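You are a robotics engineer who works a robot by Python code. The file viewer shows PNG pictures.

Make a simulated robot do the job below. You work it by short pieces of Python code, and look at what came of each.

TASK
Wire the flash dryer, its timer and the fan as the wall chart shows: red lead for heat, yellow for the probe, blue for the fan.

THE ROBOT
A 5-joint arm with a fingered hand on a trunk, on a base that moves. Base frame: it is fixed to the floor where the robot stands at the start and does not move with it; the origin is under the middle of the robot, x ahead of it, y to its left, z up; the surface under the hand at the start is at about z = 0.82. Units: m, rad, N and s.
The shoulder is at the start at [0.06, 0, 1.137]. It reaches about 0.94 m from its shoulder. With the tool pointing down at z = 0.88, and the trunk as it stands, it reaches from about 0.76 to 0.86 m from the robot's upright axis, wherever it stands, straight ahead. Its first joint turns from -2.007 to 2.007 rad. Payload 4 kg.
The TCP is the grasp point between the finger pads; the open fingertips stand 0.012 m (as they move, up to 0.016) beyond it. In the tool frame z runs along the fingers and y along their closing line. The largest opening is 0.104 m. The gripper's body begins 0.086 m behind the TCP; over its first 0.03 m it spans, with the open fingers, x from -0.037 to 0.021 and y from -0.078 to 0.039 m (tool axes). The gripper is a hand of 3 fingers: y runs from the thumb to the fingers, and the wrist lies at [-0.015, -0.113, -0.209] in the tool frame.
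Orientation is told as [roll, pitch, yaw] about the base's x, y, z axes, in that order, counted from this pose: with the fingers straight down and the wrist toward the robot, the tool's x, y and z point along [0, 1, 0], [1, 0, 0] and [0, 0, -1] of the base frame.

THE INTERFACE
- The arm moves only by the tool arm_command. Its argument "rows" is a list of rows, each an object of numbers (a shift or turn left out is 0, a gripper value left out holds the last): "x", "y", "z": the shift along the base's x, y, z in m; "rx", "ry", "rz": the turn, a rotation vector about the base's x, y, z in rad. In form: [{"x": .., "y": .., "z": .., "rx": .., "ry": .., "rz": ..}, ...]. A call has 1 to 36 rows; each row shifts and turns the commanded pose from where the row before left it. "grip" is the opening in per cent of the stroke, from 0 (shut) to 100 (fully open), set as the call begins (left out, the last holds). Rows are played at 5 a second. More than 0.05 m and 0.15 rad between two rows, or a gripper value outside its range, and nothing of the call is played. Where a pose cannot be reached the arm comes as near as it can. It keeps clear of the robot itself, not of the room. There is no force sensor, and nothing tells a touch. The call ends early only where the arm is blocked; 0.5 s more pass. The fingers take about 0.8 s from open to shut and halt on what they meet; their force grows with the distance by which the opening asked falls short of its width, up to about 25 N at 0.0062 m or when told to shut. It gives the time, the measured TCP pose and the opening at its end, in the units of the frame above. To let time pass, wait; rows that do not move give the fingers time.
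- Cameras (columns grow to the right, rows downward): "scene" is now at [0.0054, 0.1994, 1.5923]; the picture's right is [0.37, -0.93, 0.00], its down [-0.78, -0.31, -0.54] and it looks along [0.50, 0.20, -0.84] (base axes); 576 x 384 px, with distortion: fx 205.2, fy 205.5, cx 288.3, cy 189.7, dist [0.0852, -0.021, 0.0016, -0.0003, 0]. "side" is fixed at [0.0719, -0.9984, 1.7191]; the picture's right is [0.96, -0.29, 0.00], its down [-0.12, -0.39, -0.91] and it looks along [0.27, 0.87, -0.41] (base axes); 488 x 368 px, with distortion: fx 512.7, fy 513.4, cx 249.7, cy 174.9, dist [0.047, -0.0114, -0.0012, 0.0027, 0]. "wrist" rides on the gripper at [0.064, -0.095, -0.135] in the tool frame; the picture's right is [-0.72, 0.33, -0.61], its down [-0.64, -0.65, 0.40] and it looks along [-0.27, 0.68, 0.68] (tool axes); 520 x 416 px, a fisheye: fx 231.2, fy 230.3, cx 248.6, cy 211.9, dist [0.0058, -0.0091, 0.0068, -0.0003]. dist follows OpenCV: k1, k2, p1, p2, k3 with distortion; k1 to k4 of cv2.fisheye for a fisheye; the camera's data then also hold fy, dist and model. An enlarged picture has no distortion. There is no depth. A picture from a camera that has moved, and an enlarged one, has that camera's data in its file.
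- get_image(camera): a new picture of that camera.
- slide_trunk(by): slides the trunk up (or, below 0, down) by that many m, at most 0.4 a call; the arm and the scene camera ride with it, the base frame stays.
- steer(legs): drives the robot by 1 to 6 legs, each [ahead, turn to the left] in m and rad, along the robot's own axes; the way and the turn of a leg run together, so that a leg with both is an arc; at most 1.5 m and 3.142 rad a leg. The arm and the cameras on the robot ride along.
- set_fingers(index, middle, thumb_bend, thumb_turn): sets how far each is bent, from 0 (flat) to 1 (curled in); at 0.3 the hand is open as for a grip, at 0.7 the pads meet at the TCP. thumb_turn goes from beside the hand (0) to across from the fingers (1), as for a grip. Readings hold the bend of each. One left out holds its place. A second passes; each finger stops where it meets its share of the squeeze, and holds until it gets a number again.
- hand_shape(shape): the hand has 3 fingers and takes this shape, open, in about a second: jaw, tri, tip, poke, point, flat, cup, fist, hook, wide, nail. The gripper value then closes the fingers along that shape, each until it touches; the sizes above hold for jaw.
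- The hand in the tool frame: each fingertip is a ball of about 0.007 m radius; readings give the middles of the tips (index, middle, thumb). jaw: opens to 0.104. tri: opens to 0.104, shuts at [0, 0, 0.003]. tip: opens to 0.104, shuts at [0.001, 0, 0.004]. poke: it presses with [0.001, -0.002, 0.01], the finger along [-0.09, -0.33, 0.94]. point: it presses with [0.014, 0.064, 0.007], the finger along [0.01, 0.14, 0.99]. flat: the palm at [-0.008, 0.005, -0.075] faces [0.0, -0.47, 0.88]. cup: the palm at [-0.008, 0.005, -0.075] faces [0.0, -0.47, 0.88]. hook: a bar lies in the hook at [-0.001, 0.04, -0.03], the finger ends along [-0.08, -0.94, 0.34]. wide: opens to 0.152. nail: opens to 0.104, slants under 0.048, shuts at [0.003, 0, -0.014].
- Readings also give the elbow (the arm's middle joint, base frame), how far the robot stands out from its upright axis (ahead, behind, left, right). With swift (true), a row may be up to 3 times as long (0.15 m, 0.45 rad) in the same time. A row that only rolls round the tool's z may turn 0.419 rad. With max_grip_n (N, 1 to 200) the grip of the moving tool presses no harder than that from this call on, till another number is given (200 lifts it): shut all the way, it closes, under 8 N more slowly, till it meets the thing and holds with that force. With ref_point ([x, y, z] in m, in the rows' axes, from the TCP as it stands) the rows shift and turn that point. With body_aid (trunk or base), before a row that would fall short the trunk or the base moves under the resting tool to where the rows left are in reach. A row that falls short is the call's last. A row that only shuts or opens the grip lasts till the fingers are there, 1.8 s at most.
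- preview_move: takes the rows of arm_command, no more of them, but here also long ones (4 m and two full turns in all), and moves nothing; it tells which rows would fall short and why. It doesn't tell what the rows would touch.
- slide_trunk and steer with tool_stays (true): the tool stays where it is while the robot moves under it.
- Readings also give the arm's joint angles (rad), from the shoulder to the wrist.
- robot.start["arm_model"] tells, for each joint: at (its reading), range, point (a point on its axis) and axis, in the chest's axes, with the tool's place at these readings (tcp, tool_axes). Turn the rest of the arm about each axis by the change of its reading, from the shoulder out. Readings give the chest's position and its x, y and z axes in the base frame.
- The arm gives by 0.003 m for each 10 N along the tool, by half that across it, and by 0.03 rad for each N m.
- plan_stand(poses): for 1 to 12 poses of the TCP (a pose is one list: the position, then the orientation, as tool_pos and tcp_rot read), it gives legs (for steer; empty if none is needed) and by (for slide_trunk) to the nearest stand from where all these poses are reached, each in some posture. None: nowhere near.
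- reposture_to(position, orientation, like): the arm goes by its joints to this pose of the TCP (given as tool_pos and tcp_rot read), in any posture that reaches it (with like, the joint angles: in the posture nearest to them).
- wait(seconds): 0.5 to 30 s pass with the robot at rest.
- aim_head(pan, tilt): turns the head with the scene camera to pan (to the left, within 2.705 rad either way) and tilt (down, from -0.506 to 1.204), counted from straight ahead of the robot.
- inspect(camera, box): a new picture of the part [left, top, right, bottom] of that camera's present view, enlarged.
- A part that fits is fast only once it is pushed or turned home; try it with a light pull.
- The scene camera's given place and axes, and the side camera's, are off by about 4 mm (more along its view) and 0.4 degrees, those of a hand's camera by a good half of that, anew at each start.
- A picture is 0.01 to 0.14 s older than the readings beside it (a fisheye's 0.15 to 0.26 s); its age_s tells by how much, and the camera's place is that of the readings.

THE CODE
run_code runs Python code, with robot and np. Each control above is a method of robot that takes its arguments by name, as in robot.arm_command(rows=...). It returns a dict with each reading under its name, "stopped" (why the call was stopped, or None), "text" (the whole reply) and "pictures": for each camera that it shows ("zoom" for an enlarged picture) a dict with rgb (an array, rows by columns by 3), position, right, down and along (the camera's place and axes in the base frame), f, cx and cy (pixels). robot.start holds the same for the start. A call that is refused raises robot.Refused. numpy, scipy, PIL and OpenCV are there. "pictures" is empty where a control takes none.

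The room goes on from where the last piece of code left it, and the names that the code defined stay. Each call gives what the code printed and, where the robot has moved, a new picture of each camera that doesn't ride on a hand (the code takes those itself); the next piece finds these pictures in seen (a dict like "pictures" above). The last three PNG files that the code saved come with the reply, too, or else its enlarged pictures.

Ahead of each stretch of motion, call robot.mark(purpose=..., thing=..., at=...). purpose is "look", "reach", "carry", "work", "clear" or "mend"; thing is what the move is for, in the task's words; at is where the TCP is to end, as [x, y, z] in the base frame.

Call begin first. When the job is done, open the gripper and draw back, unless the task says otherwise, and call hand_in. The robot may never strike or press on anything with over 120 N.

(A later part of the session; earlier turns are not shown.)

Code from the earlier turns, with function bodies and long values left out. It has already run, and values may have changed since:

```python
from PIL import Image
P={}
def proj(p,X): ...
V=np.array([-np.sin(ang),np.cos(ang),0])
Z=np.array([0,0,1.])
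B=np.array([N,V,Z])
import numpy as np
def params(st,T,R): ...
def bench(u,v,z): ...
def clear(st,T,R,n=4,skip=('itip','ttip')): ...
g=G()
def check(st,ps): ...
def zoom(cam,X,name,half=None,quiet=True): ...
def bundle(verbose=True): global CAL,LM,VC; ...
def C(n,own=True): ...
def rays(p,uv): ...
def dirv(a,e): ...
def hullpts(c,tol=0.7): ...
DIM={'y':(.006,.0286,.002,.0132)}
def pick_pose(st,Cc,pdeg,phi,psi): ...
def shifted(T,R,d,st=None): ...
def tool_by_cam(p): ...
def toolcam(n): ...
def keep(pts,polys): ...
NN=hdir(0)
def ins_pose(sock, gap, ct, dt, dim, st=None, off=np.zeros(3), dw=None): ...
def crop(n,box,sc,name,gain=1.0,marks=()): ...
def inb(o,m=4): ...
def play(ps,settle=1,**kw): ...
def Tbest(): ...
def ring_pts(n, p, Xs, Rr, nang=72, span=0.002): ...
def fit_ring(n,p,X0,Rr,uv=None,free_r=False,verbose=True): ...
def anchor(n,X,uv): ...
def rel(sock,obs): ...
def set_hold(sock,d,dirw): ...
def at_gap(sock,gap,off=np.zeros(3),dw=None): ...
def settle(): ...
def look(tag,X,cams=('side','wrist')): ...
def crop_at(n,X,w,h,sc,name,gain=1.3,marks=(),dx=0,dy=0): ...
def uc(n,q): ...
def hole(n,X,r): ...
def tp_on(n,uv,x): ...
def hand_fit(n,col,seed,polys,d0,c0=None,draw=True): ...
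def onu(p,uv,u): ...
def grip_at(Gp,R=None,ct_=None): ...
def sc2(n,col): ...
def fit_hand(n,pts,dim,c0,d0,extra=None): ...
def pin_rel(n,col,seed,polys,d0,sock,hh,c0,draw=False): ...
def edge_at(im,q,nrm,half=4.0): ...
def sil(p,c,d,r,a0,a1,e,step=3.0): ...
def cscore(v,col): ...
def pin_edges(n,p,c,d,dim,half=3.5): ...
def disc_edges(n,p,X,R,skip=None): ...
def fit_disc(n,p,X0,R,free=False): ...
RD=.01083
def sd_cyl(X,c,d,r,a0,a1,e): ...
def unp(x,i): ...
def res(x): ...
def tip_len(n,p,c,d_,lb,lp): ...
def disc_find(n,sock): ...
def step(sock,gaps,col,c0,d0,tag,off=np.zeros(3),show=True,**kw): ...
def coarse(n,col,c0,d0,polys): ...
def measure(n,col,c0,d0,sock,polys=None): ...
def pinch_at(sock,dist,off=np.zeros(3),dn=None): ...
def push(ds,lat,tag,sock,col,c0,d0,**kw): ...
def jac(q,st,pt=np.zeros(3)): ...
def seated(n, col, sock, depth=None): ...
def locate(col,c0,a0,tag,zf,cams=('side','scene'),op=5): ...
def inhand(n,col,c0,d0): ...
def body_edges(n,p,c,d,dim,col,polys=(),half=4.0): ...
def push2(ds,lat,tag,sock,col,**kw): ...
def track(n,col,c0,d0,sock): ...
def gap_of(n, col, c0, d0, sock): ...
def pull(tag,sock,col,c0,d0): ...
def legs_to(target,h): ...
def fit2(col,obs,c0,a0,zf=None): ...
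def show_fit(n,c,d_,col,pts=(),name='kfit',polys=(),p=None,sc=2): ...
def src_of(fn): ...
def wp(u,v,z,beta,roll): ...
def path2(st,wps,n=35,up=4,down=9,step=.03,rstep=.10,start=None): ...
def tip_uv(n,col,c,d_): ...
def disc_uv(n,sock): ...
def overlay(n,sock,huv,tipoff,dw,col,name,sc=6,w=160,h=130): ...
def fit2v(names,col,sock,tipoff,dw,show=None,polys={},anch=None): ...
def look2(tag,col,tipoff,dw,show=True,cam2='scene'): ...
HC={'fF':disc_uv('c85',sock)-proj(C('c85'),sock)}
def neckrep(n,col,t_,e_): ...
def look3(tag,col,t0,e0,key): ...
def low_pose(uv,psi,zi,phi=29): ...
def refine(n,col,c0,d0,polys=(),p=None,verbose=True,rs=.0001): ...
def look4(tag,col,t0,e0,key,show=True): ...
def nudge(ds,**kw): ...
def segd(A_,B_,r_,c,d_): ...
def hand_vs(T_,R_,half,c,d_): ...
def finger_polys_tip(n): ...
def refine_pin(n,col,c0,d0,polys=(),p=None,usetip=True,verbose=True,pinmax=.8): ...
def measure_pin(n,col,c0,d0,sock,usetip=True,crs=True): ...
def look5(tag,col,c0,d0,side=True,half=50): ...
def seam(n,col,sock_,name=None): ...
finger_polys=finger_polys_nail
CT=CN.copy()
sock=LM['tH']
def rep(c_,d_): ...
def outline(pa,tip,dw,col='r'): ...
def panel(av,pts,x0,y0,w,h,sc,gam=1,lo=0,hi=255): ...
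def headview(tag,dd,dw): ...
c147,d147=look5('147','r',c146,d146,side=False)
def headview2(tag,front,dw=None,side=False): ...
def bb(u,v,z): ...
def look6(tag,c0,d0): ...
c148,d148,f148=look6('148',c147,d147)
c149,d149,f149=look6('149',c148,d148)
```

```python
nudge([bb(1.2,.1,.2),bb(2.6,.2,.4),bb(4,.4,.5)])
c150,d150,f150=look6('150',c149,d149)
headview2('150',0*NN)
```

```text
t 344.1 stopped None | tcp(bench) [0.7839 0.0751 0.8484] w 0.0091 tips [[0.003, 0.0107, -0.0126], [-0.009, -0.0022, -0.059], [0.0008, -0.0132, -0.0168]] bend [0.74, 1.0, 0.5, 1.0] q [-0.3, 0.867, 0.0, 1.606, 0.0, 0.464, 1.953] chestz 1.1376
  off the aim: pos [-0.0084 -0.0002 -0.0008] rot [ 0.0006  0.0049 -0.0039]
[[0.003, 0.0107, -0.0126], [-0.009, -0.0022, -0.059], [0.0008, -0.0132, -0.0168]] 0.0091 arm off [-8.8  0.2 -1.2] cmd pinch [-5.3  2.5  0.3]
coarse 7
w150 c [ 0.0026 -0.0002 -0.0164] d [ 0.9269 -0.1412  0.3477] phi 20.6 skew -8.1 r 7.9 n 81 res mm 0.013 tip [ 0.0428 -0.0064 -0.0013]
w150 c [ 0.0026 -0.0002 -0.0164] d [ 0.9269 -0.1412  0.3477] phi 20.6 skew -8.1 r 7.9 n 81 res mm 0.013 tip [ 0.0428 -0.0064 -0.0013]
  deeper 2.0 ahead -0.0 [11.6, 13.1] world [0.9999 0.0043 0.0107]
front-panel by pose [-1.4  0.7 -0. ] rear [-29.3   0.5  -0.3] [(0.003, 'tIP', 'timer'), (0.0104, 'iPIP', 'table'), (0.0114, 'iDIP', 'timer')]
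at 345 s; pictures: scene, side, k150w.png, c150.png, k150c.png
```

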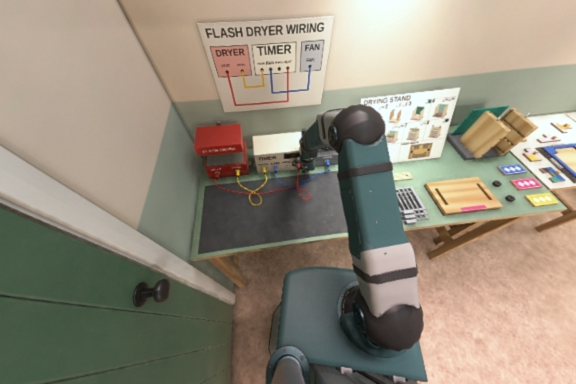

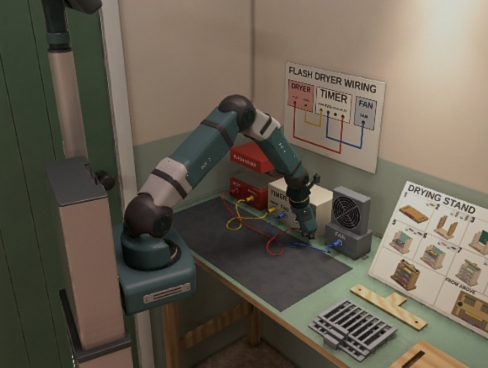

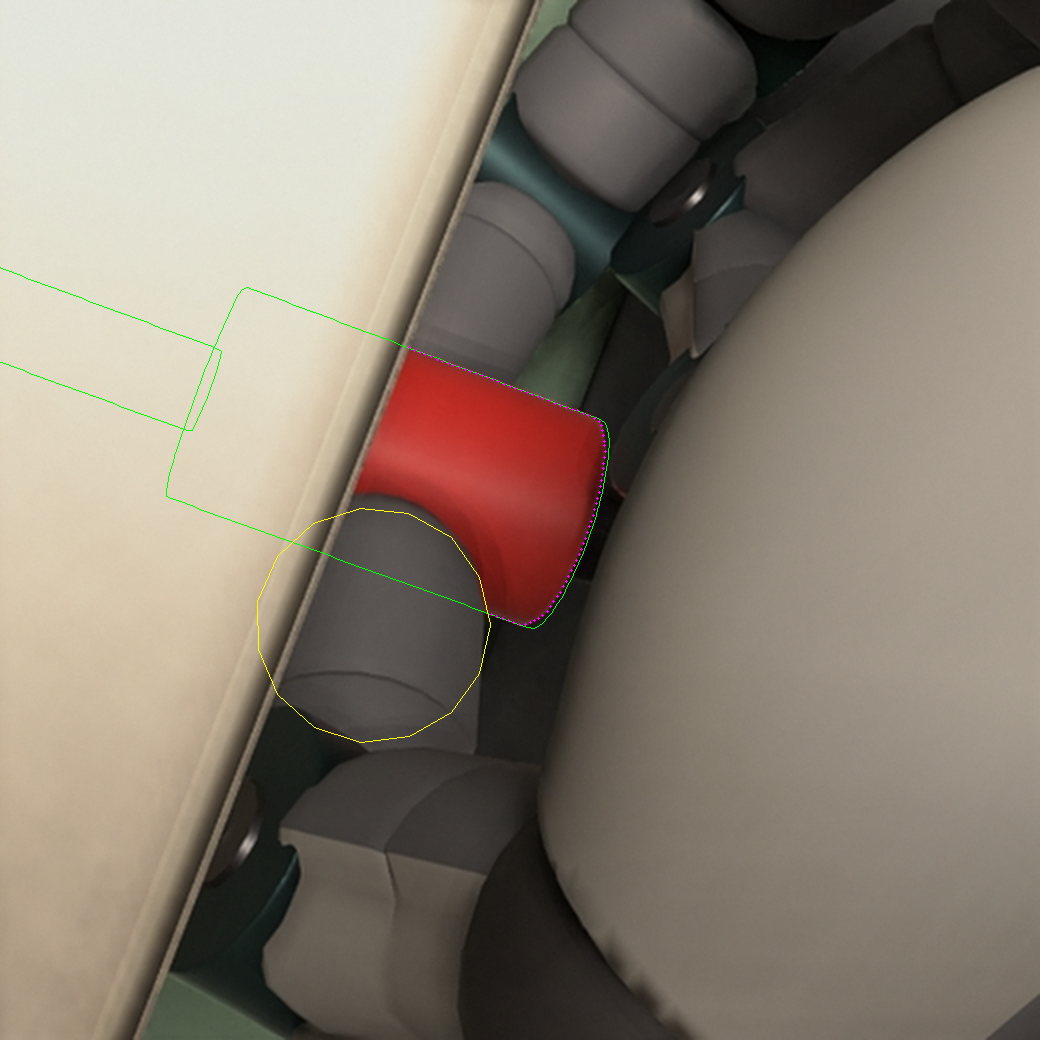

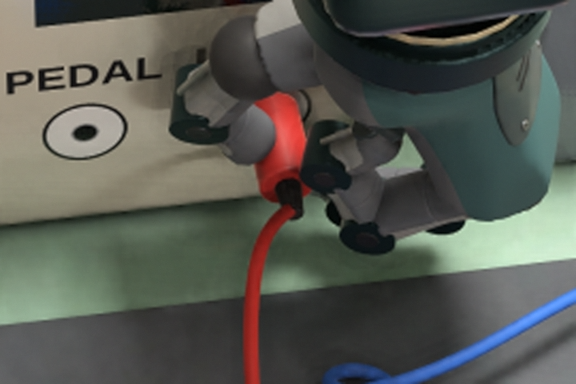

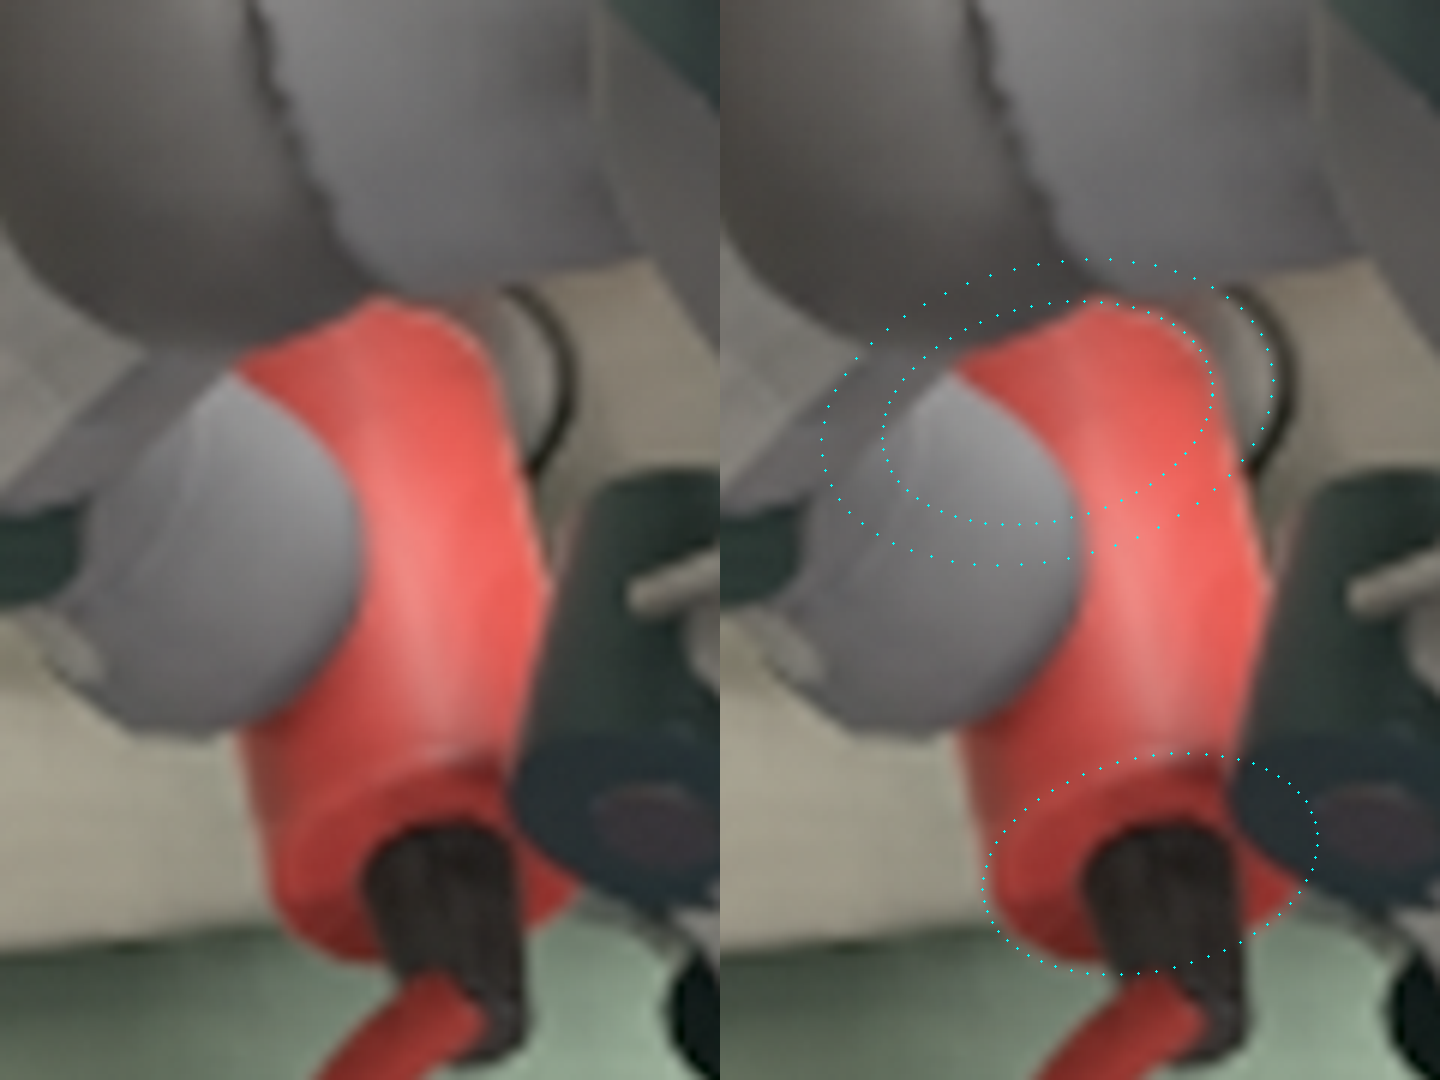

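```python
def avg(cam,X,name,half=6,k=6):
    ims=[]
    for j in range(k):
        zoom(cam,X,name,half=half);ims.append(P[name]['rgb'].astype(float))
    return np.mean(ims,0)
def outl(pa,sock_,col,f=0,fil=.0006):
    dim=DIM[col];out=[]
    for s_,r_ in ((f+fil,dim[0]),(f+dim[1]-fil,dim[0]),(f+dim[1],dim[0]-fil),(0,RD)):
        out.append(np.array([proj(pa,sock_-NN*s_+r_*(np.cos(a)*V+np.sin(a)*Z)) for a in np.linspace(0,6.28,60)]))
    return np.concatenate(out)
av=avg('scene',(LM['tF']+LM['tH'])/2-.012*NN,'c150b')
print([k for k in LM],DIM,RD)
kp=[k for k in LM if k.startswith('t') and k not in('tH','tF','tP')];print(kp)
hp=disc_uv('c150b',LM[kp[0]]);pa=anchor('c150b',LM[kp[0]],hp)
I=Image.new('RGB',(1440,1020))
for j,(k,col) in enumerate((('tF','b'),('tH','r'))):
    u=proj(pa,LM[k]-.012*NN).astype(int)
    I.paste(panel(av,outl(pa,LM[k],col),u[0]-60,u[1]-85,120,170,6,.7),(720*j,0))
I.save('k150d.png')
```

```text
['dH', 'dP', 'fF', 'mat', 'tF', 'tH', 'tP', 'tPed'] {'y': (np.float64(0.005927645690133254), np.float64(0.027861739602059704), 0.00178, 0.0137), 'b': (0.0069, 0.02786, 0.00268, 0.0086), 'r': (0.00792, 0.02786, 0.00308, 0.0294)} 0.01083
['tPed']
at 345 s; pictures: c150b.png, k150d.png
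```

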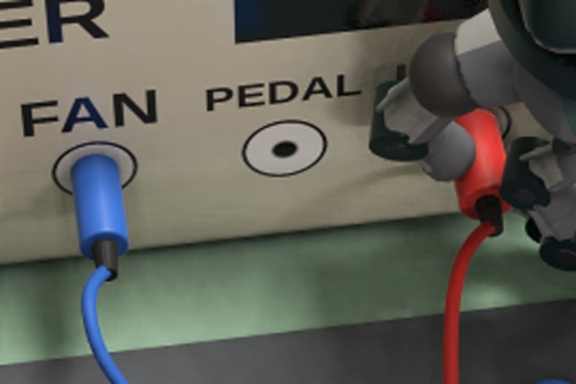

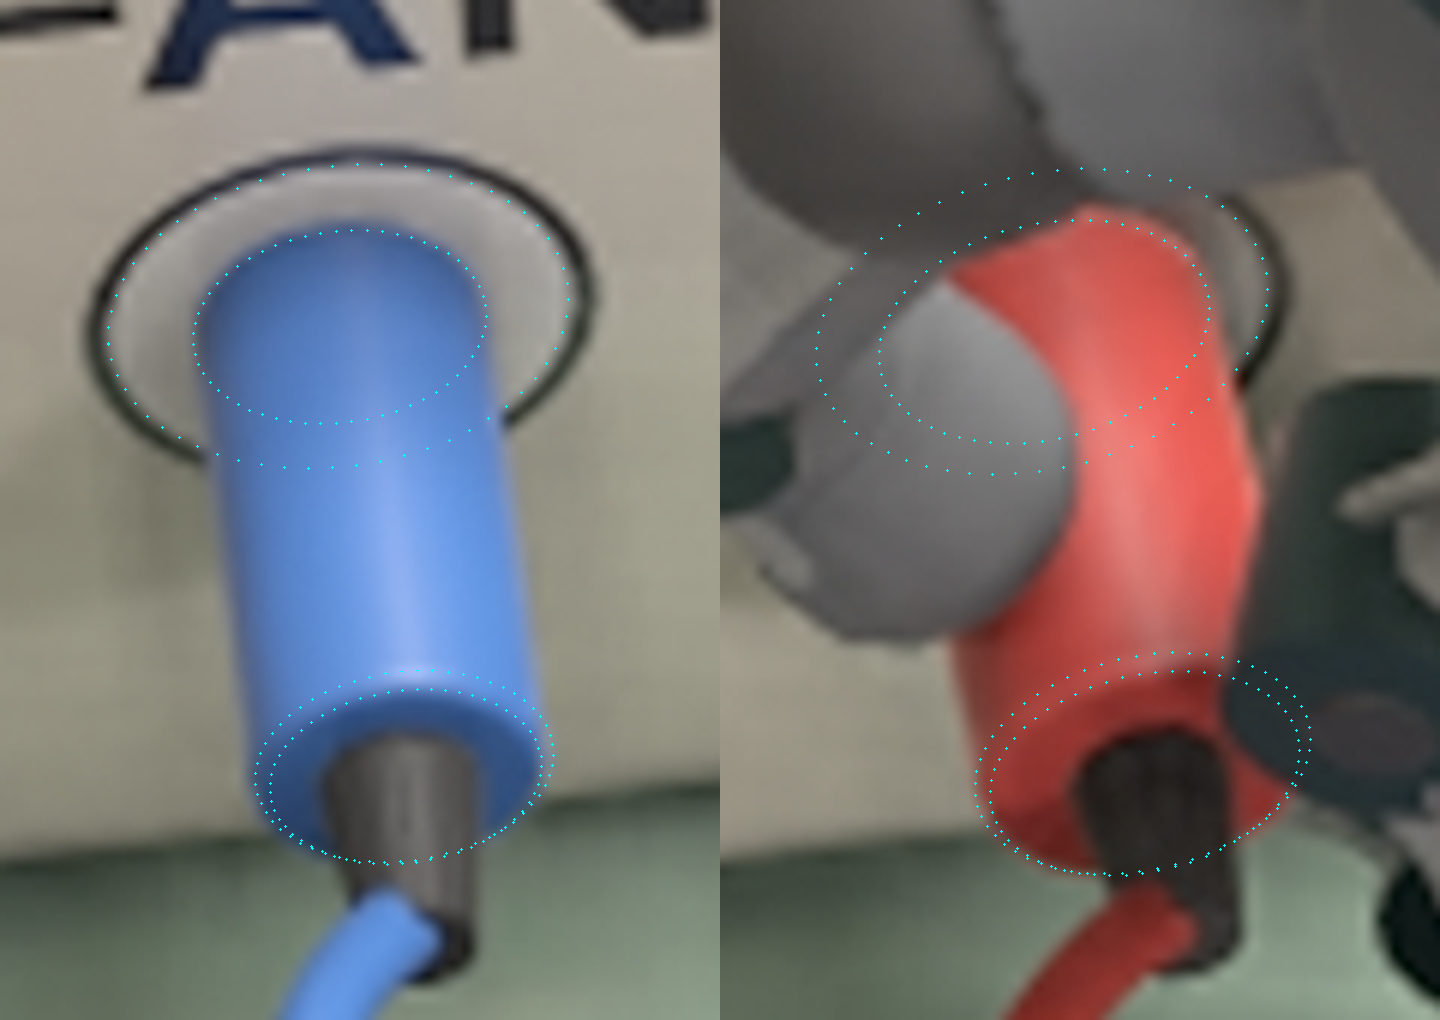

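```python
robot.mark(purpose="work",thing="red lead, light pull on the plug in the timer's HEAT socket",at=[float(x) for x in g.Tc-.011*NN])
nudge([bb(-3,-.3,-.1),bb(-6.5,-.7,-.2),bb(-9,-1.0,-.3),bb(-10.6,-1.1,-.3),bb(-11.6,-1.2,-.3)],grip=0,max_grip_n=12)
c151,d151,f151=look6('151',c149,d149)
av=avg('scene',(LM['tF']+LM['tH'])/2-.012*NN,'c151b')
hp=disc_uv('c151b',LM['tPed']);pa=anchor('c151b',LM['tPed'],hp)
I=Image.new('RGB',(1440,1020))
for j,(k,col) in enumerate((('tF','b'),('tH','r'))):
    u=proj(pa,LM[k]-.012*NN).astype(int)
    I.paste(panel(av,outl(pa,LM[k],col),u[0]-60,u[1]-85,120,170,6,.7),(720*j,0))
I.save('k151d.png')
```

```text
t 345.9 stopped None | tcp(bench) [0.7807 0.076  0.8494] w 0.0086 tips [[0.003, 0.0107, -0.0126], [-0.009, -0.0022, -0.059], [0.0028, -0.0136, -0.0148]] bend [0.74, 1.0, 0.5, 1.0] q [-0.3, 0.855, 0.0, 1.632, 0.0, 0.447, 1.946] chestz 1.1359
  off the aim: pos [-0.0001  0.0019  0.0005] rot [ 0.0002 -0.0004  0.0016]
[[0.003, 0.0107, -0.0126], [-0.009, -0.0022, -0.059], [0.0028, -0.0136, -0.0148]] 0.0086 arm off [ 0.2  1.2 -0.4] cmd pinch [-16.9   1.3  -0. ]
coarse 7
w151 c [ 0.0054 -0.0011 -0.0149] d [ 0.9303 -0.1178  0.3475] phi 20.5 skew -6.8 r 7.9 n 92 res mm 0.011 tip [ 0.0457 -0.0062  0.0001]
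w151 c [ 0.0054 -0.0011 -0.0149] d [ 0.9303 -0.1178  0.3475] phi 20.5 skew -6.8 r 7.9 n 92 res mm 0.011 tip [ 0.0457 -0.0062  0.0001]
  deeper 2.1 ahead 1.8 [12.0, 12.7] world [ 1.     -0.0089 -0.0007]
front-panel by pose [-0.8  0.9  0.3] rear [-28.7   1.1   0.3] [(0.0059, 'tIP', 'timer'), (0.0109, 'iPIP', 'table'), (0.0138, 'iDIP', 'timer')]
at 346 s; pictures: scene, side, k151w.png, c151b.png, k151d.png
```

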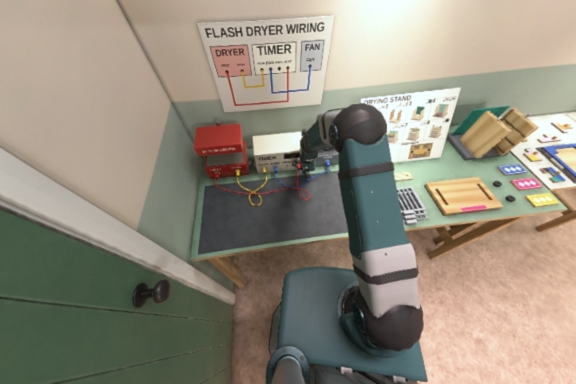

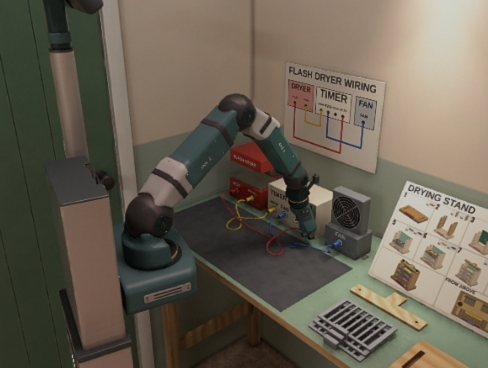

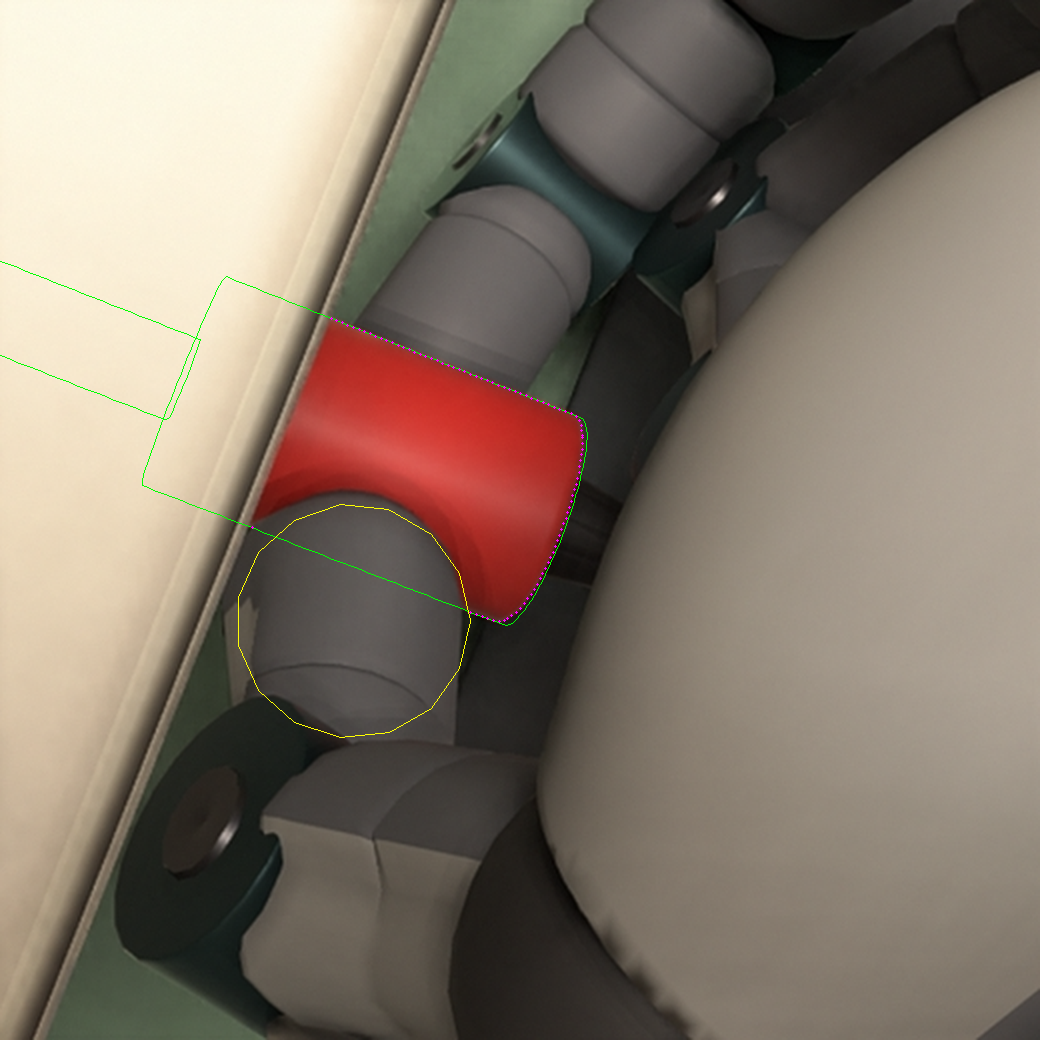

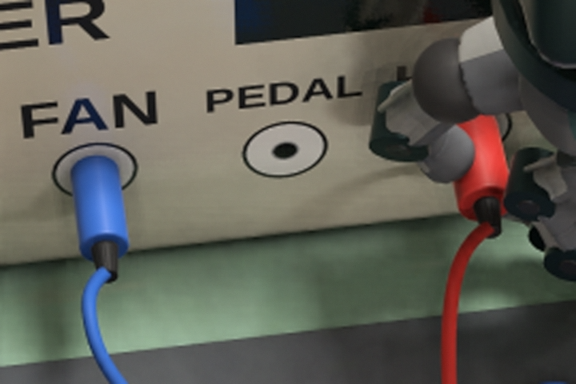

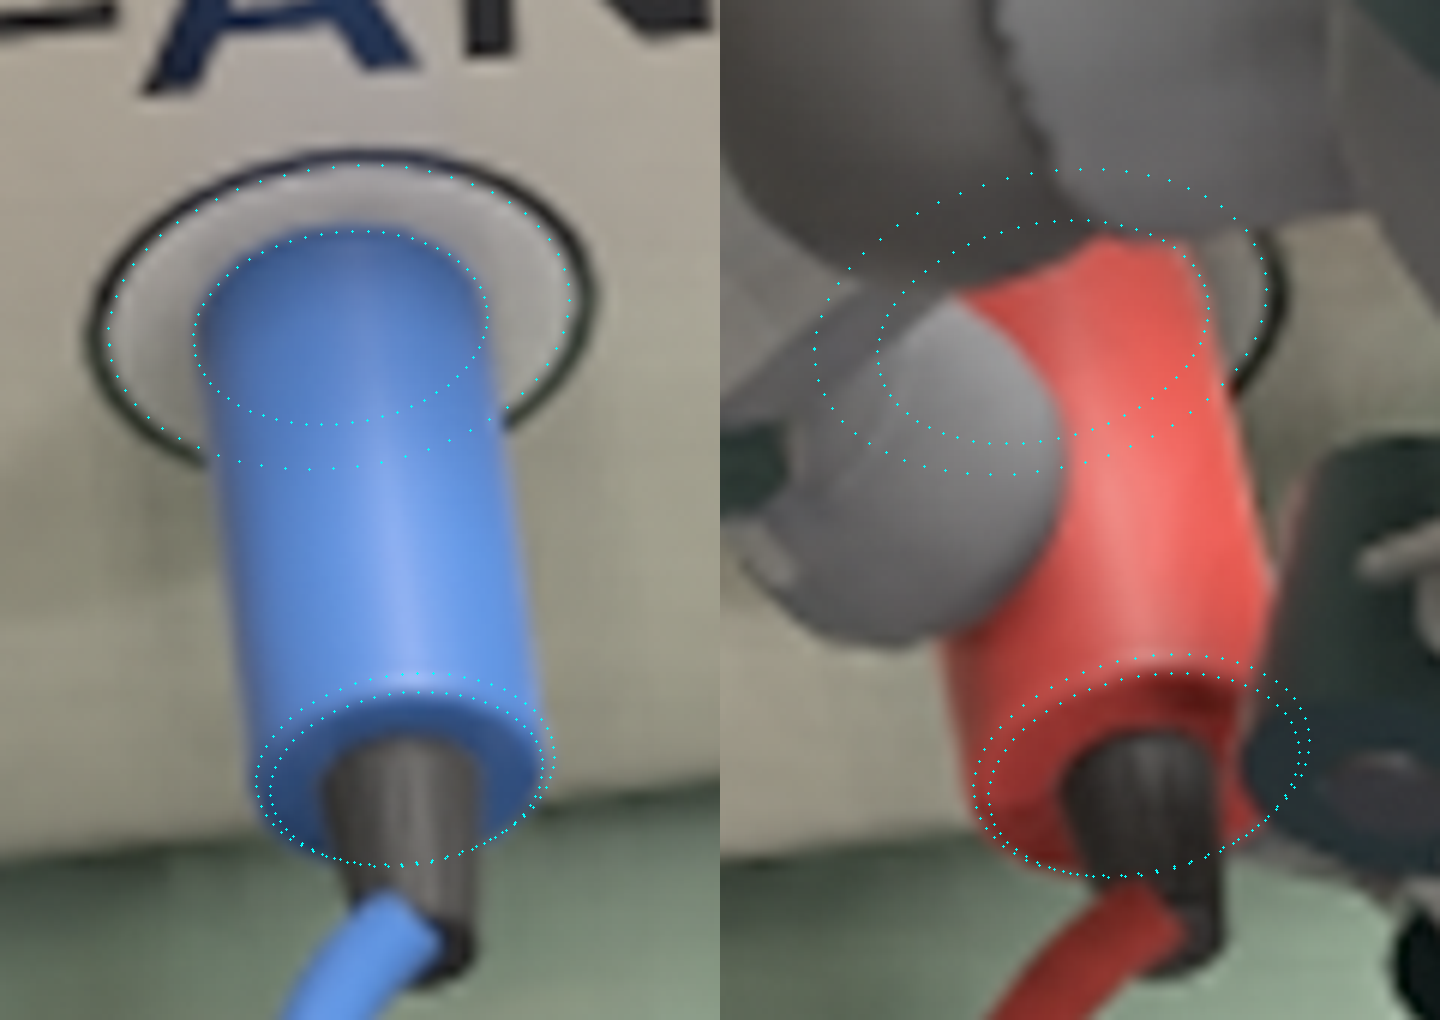

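```python
nudge([bb(-.9,-.4,0),bb(-1.6,-.6,0)])
c152,d152,f152=look6('152',c151,d151)
av=avg('scene',(LM['tF']+LM['tH'])/2-.012*NN,'c152b')
hp=disc_uv('c152b',LM['tPed']);pa=anchor('c152b',LM['tPed'],hp)
I=Image.new('RGB',(1440,1020))
for j,(k,col) in enumerate((('tF','b'),('tH','r'))):
    u=proj(pa,LM[k]-.012*NN).astype(int)
    I.paste(panel(av,outl(pa,LM[k],col),u[0]-60,u[1]-85,120,170,6,.7),(720*j,0))
I.save('k152d.png')
```

```text
t 347.0 stopped None | tcp(bench) [0.7801 0.0744 0.8474] w 0.0082 tips [[0.003, 0.0107, -0.0126], [-0.009, -0.0022, -0.059], [0.0046, -0.0135, -0.0147]] bend [0.74, 1.0, 0.5, 1.0] q [-0.3, 0.852, 0.0, 1.637, 0.0, 0.442, 1.946] chestz 1.1358
  off the aim: pos [ 0.0009  0.0009 -0.0015] rot [-0.0004 -0.0019  0.0023]
[[0.003, 0.0107, -0.0126], [-0.009, -0.0022, -0.059], [0.0046, -0.0135, -0.0147]] 0.0082 arm off [ 0.4  1.5 -1.2] cmd pinch [-18.5   0.7  -0. ]
coarse 7
w152 c [ 0.0062 -0.0014 -0.0146] d [ 0.9317 -0.1084  0.3467] phi 20.4 skew -6.2 r 7.89 n 101 res mm 0.012 tip [ 0.0466 -0.0061  0.0005]
w152 c [ 0.0062 -0.0013 -0.0144] d [ 0.9315 -0.1083  0.3472] phi 20.4 skew -6.2 r 7.9 n 100 res mm 0.013 tip [ 0.0465 -0.006   0.0006]
  deeper 1.6 ahead 1.9 [12.0, 12.3] world [ 0.9999 -0.0149 -0.0052]
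front-panel by pose [-1.3  0.7 -0.7] rear [-29.2   1.1  -0.6] [(0.0073, 'tIP', 'timer'), (0.0101, 'iPIP', 'table'), (0.0151, 'iDIP', 'timer')]
at 348 s; pictures: scene, side, k152w.png, c152b.png, k152d.png
```

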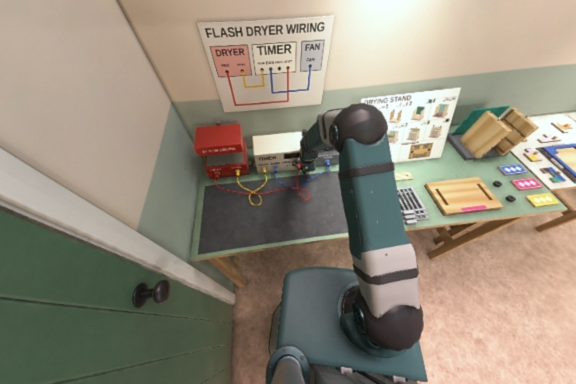

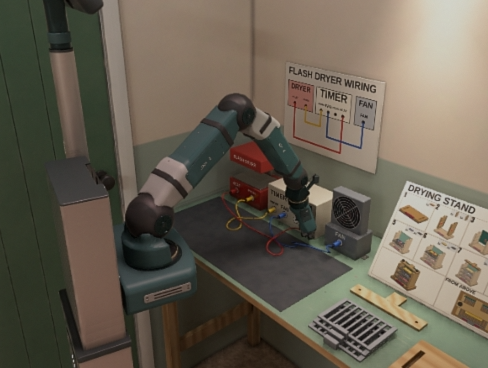

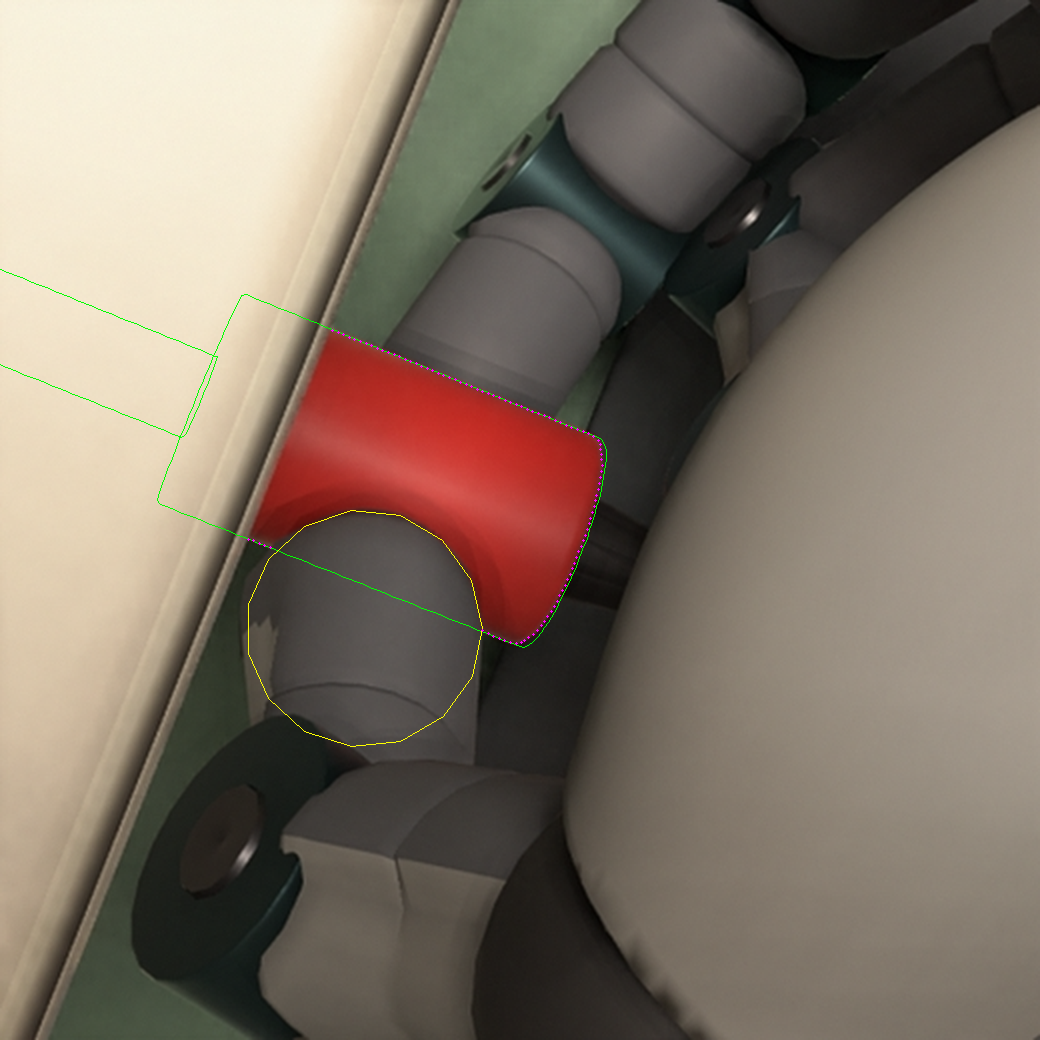

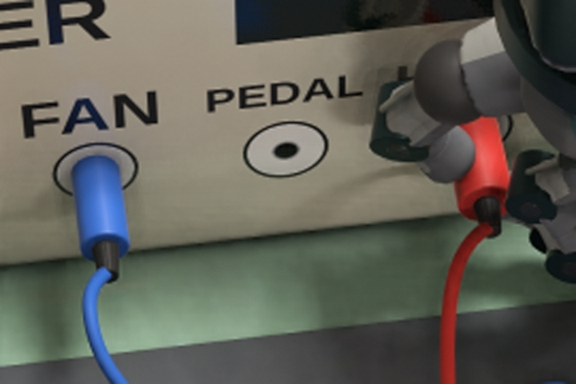

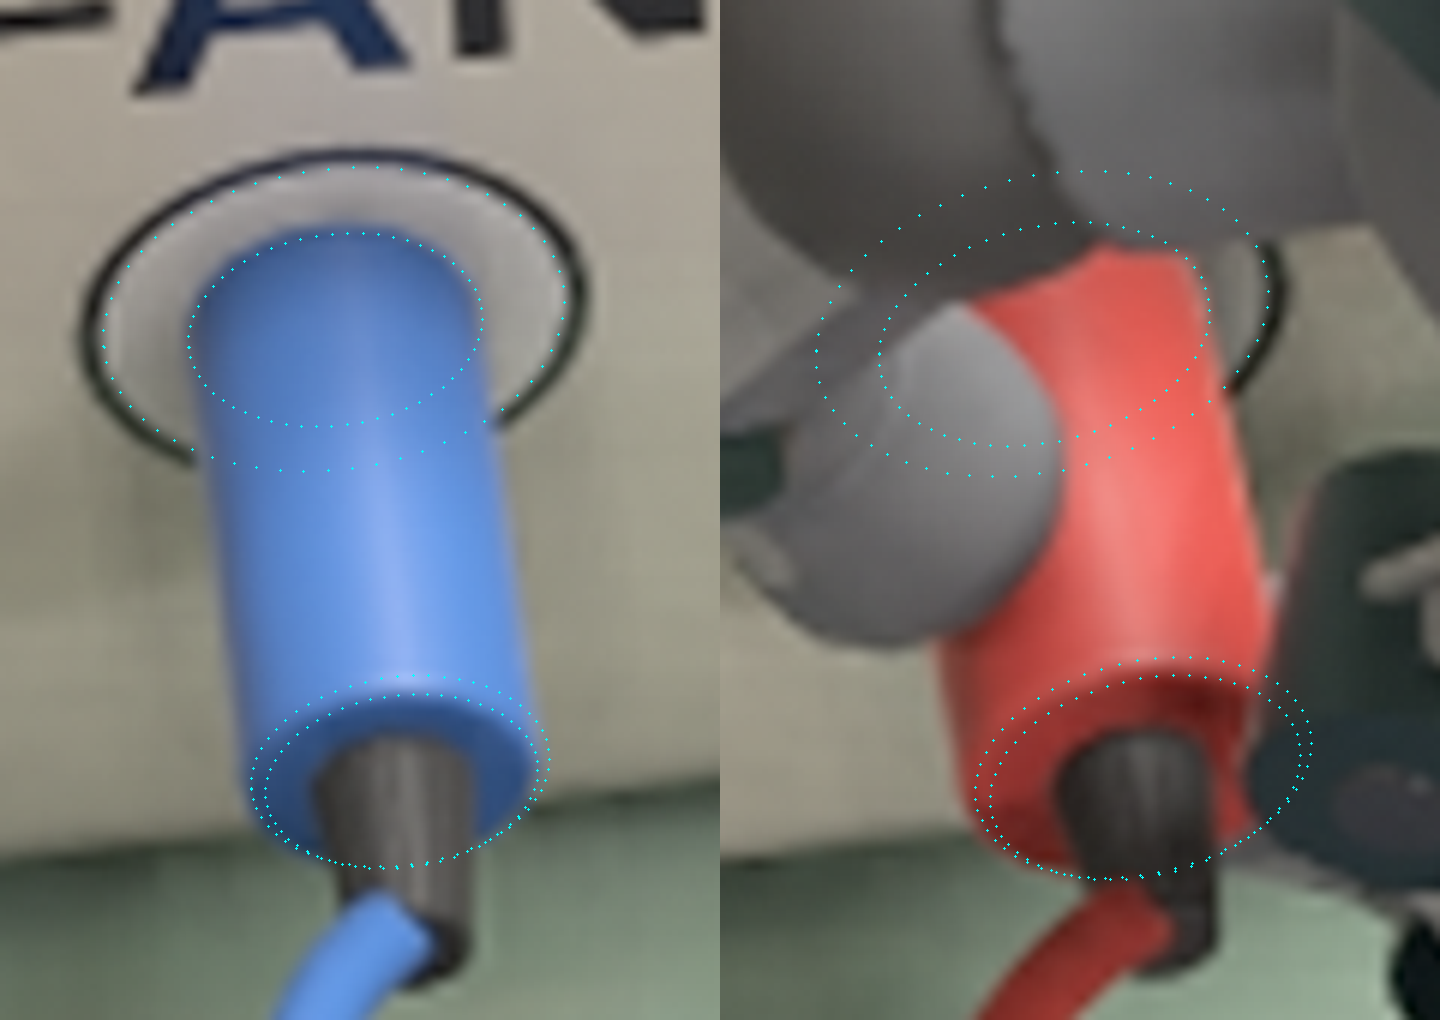

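```python
zt=-g.Rc[:,2];print(B@zt)
T0_,R0_=g.Tc.copy(),g.Rc.copy()
ds=[np.zeros(3)]*2+[zt*s_-NN*e_ for s_,e_ in ((.003,.0003),(.009,.001),(.018,.003),(.028,.007),(.036,.014),(.042,.022),(.045,.027))]
ps=[shifted(T0_,R0_,x) for x in ds];check(g.st,ps)
robot.mark(purpose="clear",thing="red lead, plug in the timer's HEAT socket",at=[float(x) for x in ps[-1][0]])
play(ps,settle=0,grip=25);settle()
zoom('wrist',sock-.010*NN,'w153',half=34)
try: seam('w153','r',sock,'k153s')
except Exception as e: print('seam',e)
av=avg('scene',(LM['tF']+LM['tH'])/2-.012*NN,'c153b')
hp=disc_uv('c153b',LM['tPed']);pa=anchor('c153b',LM['tPed'],hp)
I=Image.new('RGB',(1440,1020))
for j,(k,col) in enumerate((('tF','b'),('tH','r'))):
    u=proj(pa,LM[k]-.012*NN).astype(int)
    I.paste(panel(av,outl(pa,LM[k],col),u[0]-60,u[1]-85,120,170,6,.7),(720*j,0))
I.save('k153d.png')
```

```text
[-0.3535 -0.5782  0.7354]
9 rows; least clearance (0.0077, 'tIP', 'timer') joint margins [1.6556 1.0025 0.7299 1.5606 1.0549]
t 350.4 stopped None | tcp(bench) [0.7341 0.0484 0.8831] w 0.0275 tips [[0.0025, 0.021, -0.0137], [-0.0091, -0.0029, -0.048], [0.0022, -0.0218, -0.0147]] bend [0.71, 0.93, 0.5, 1.0] q [-0.258, 0.688, 0.0, 1.843, 0.0, 0.401, 1.944] chestz 1.1358
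  off the aim: pos [-0.0021  0.0009  0.0011] rot [ 0.0008 -0.0006  0.0044]
w153 disc pts 39
 -2.6:132/69/56  -2.4:138/80/66  -2.2:160/106/89  -2.0:158/105/88  -1.8:158/105/88  -1.6:158/105/88  -1.4:158/106/88  -1.2:158/106/89  -1.0:152/97/83  -0.8:88/29/21  -0.6:132/81/73  -0.4:147/105/95  -0.2:119/85/76   0.0:92/65/58   0.2:86/44/38   0.4:89/17/12   0.6:107/20/15   0.8:123/33/27   1.0:136/49/43   1.2:141/54/48   1.4:146/55/49   1.6:156/59/52   1.8:164/61/54   2.0:167/61/54   2.2:168/61/54   2.4:169/61/54   2.6:171/62/54
at 351 s; pictures: scene, side, k153s.png, c153b.png, k153d.png
```

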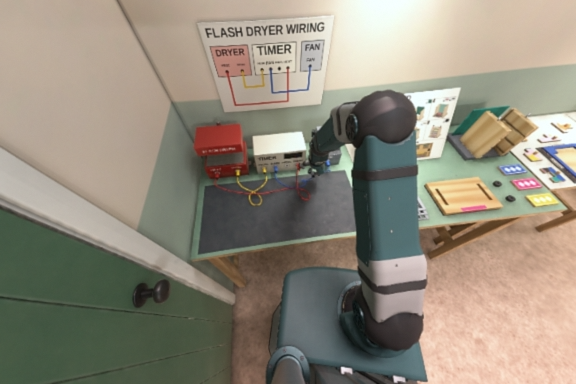

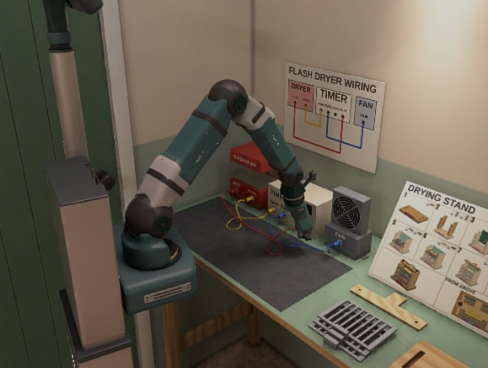

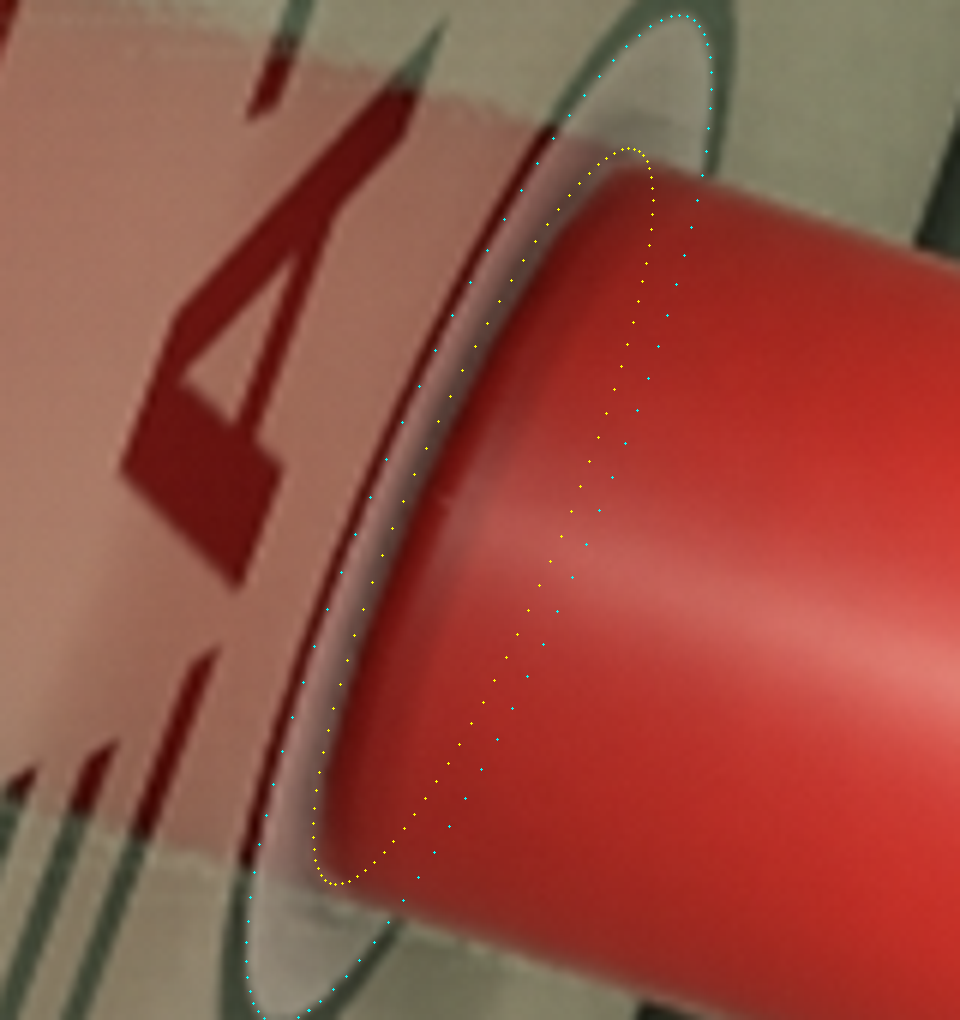

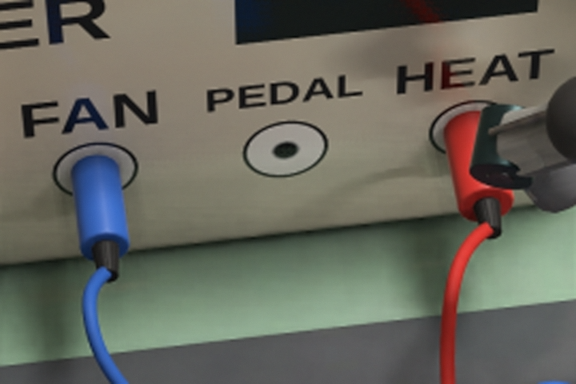

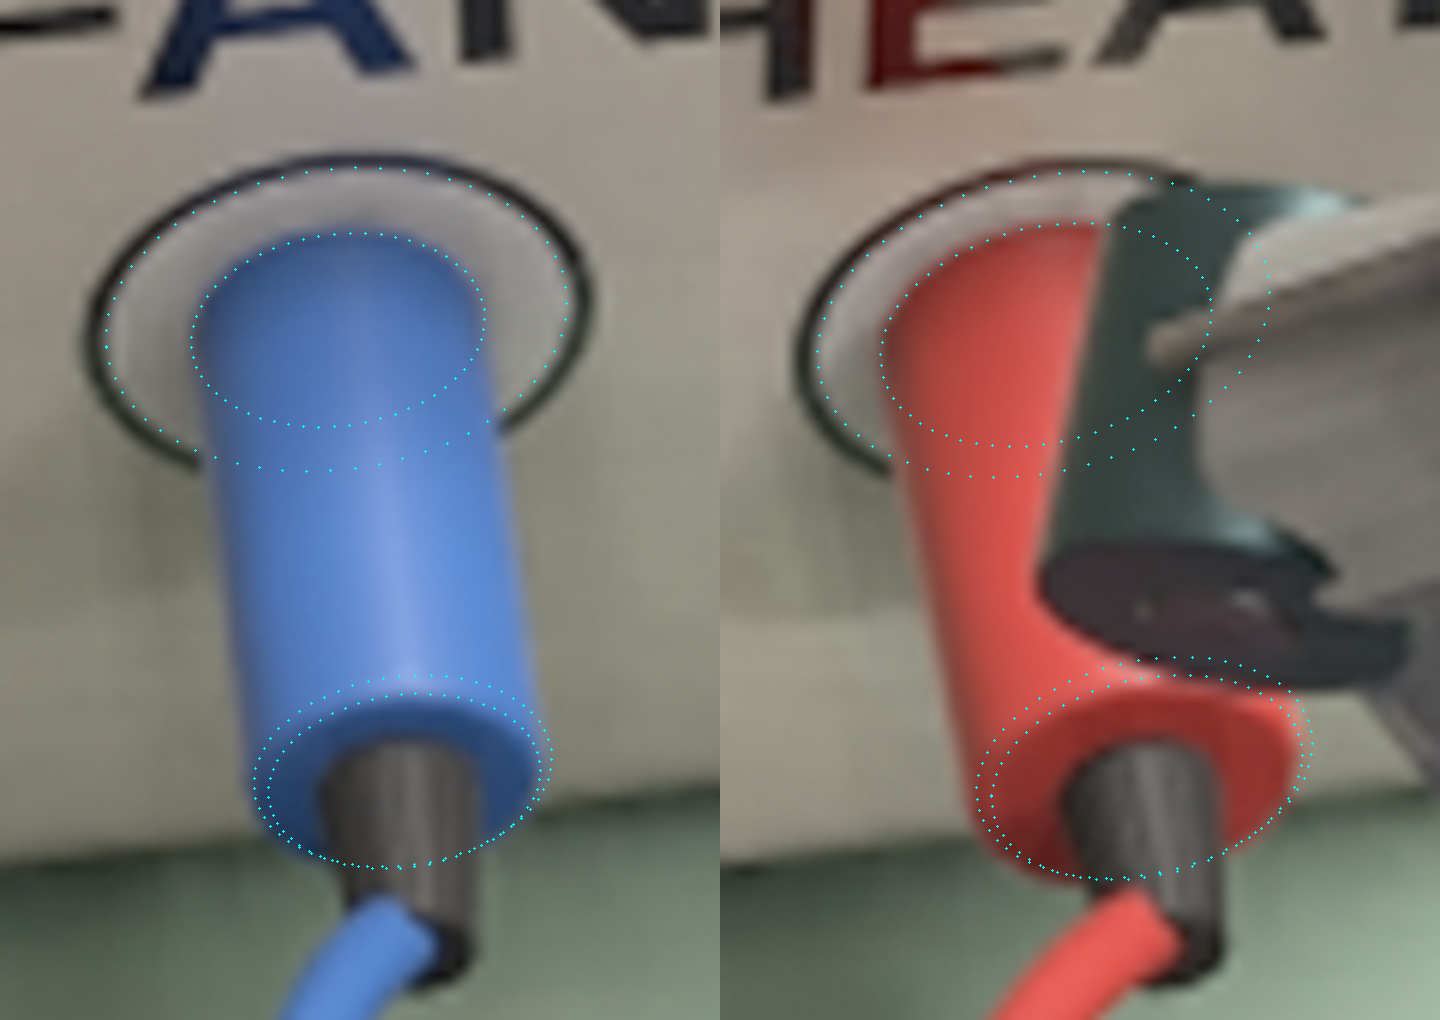

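```python
pc=params(g.st,g.Tc,g.Rc)
wps=[wp(.69,.03,.935,pc[1]-.04,pc[2]-.08),wp(.58,.0,1.02,pc[1]-.15,pc[2]-.35)]
ps=path2(g.st,wps,n=12,up=3,down=4);check(g.st,ps)
robot.mark(purpose="clear",thing="the wired dryer, timer and fan",at=[float(x) for x in ps[-1][0]])
play(ps,settle=0,grip=100);settle()
zoom('scene',bench(.76,.19,.86),'c154',half=75)
zoom('side',bench(.76,.10,.87),'s154',half=85)
Image.fromarray(P['c154']['rgb']).resize((1152,768),Image.BICUBIC).save('k154c.png')
Image.fromarray(P['s154']['rgb']).resize((1220,920),Image.BICUBIC).save('k154s.png')
```

```text
12 rows; least clearance (0.0479, 'iPIP', 'table') joint margins [1.7005 0.3142 0.15   1.5991 1.0587]
t 353.7 stopped None | tcp(bench) [0.5789 0.0012 1.0188] w 0.0982 tips [[0.0004, 0.0572, 0.002], [-0.0091, -0.0029, -0.048], [0.0002, -0.0597, 0.0022]] bend [0.31, 0.93, 0.33, 0.98] q [-0.119, 0.002, 0.0, 2.419, 0.0, 0.365, 1.592] chestz 1.1358
  off the aim: pos [-0.0011  0.0012 -0.0012] rot [-0.0021  0.0046  0.0043]
at 354 s; pictures: scene, side, s154.png, k154c.png, k154s.png
```

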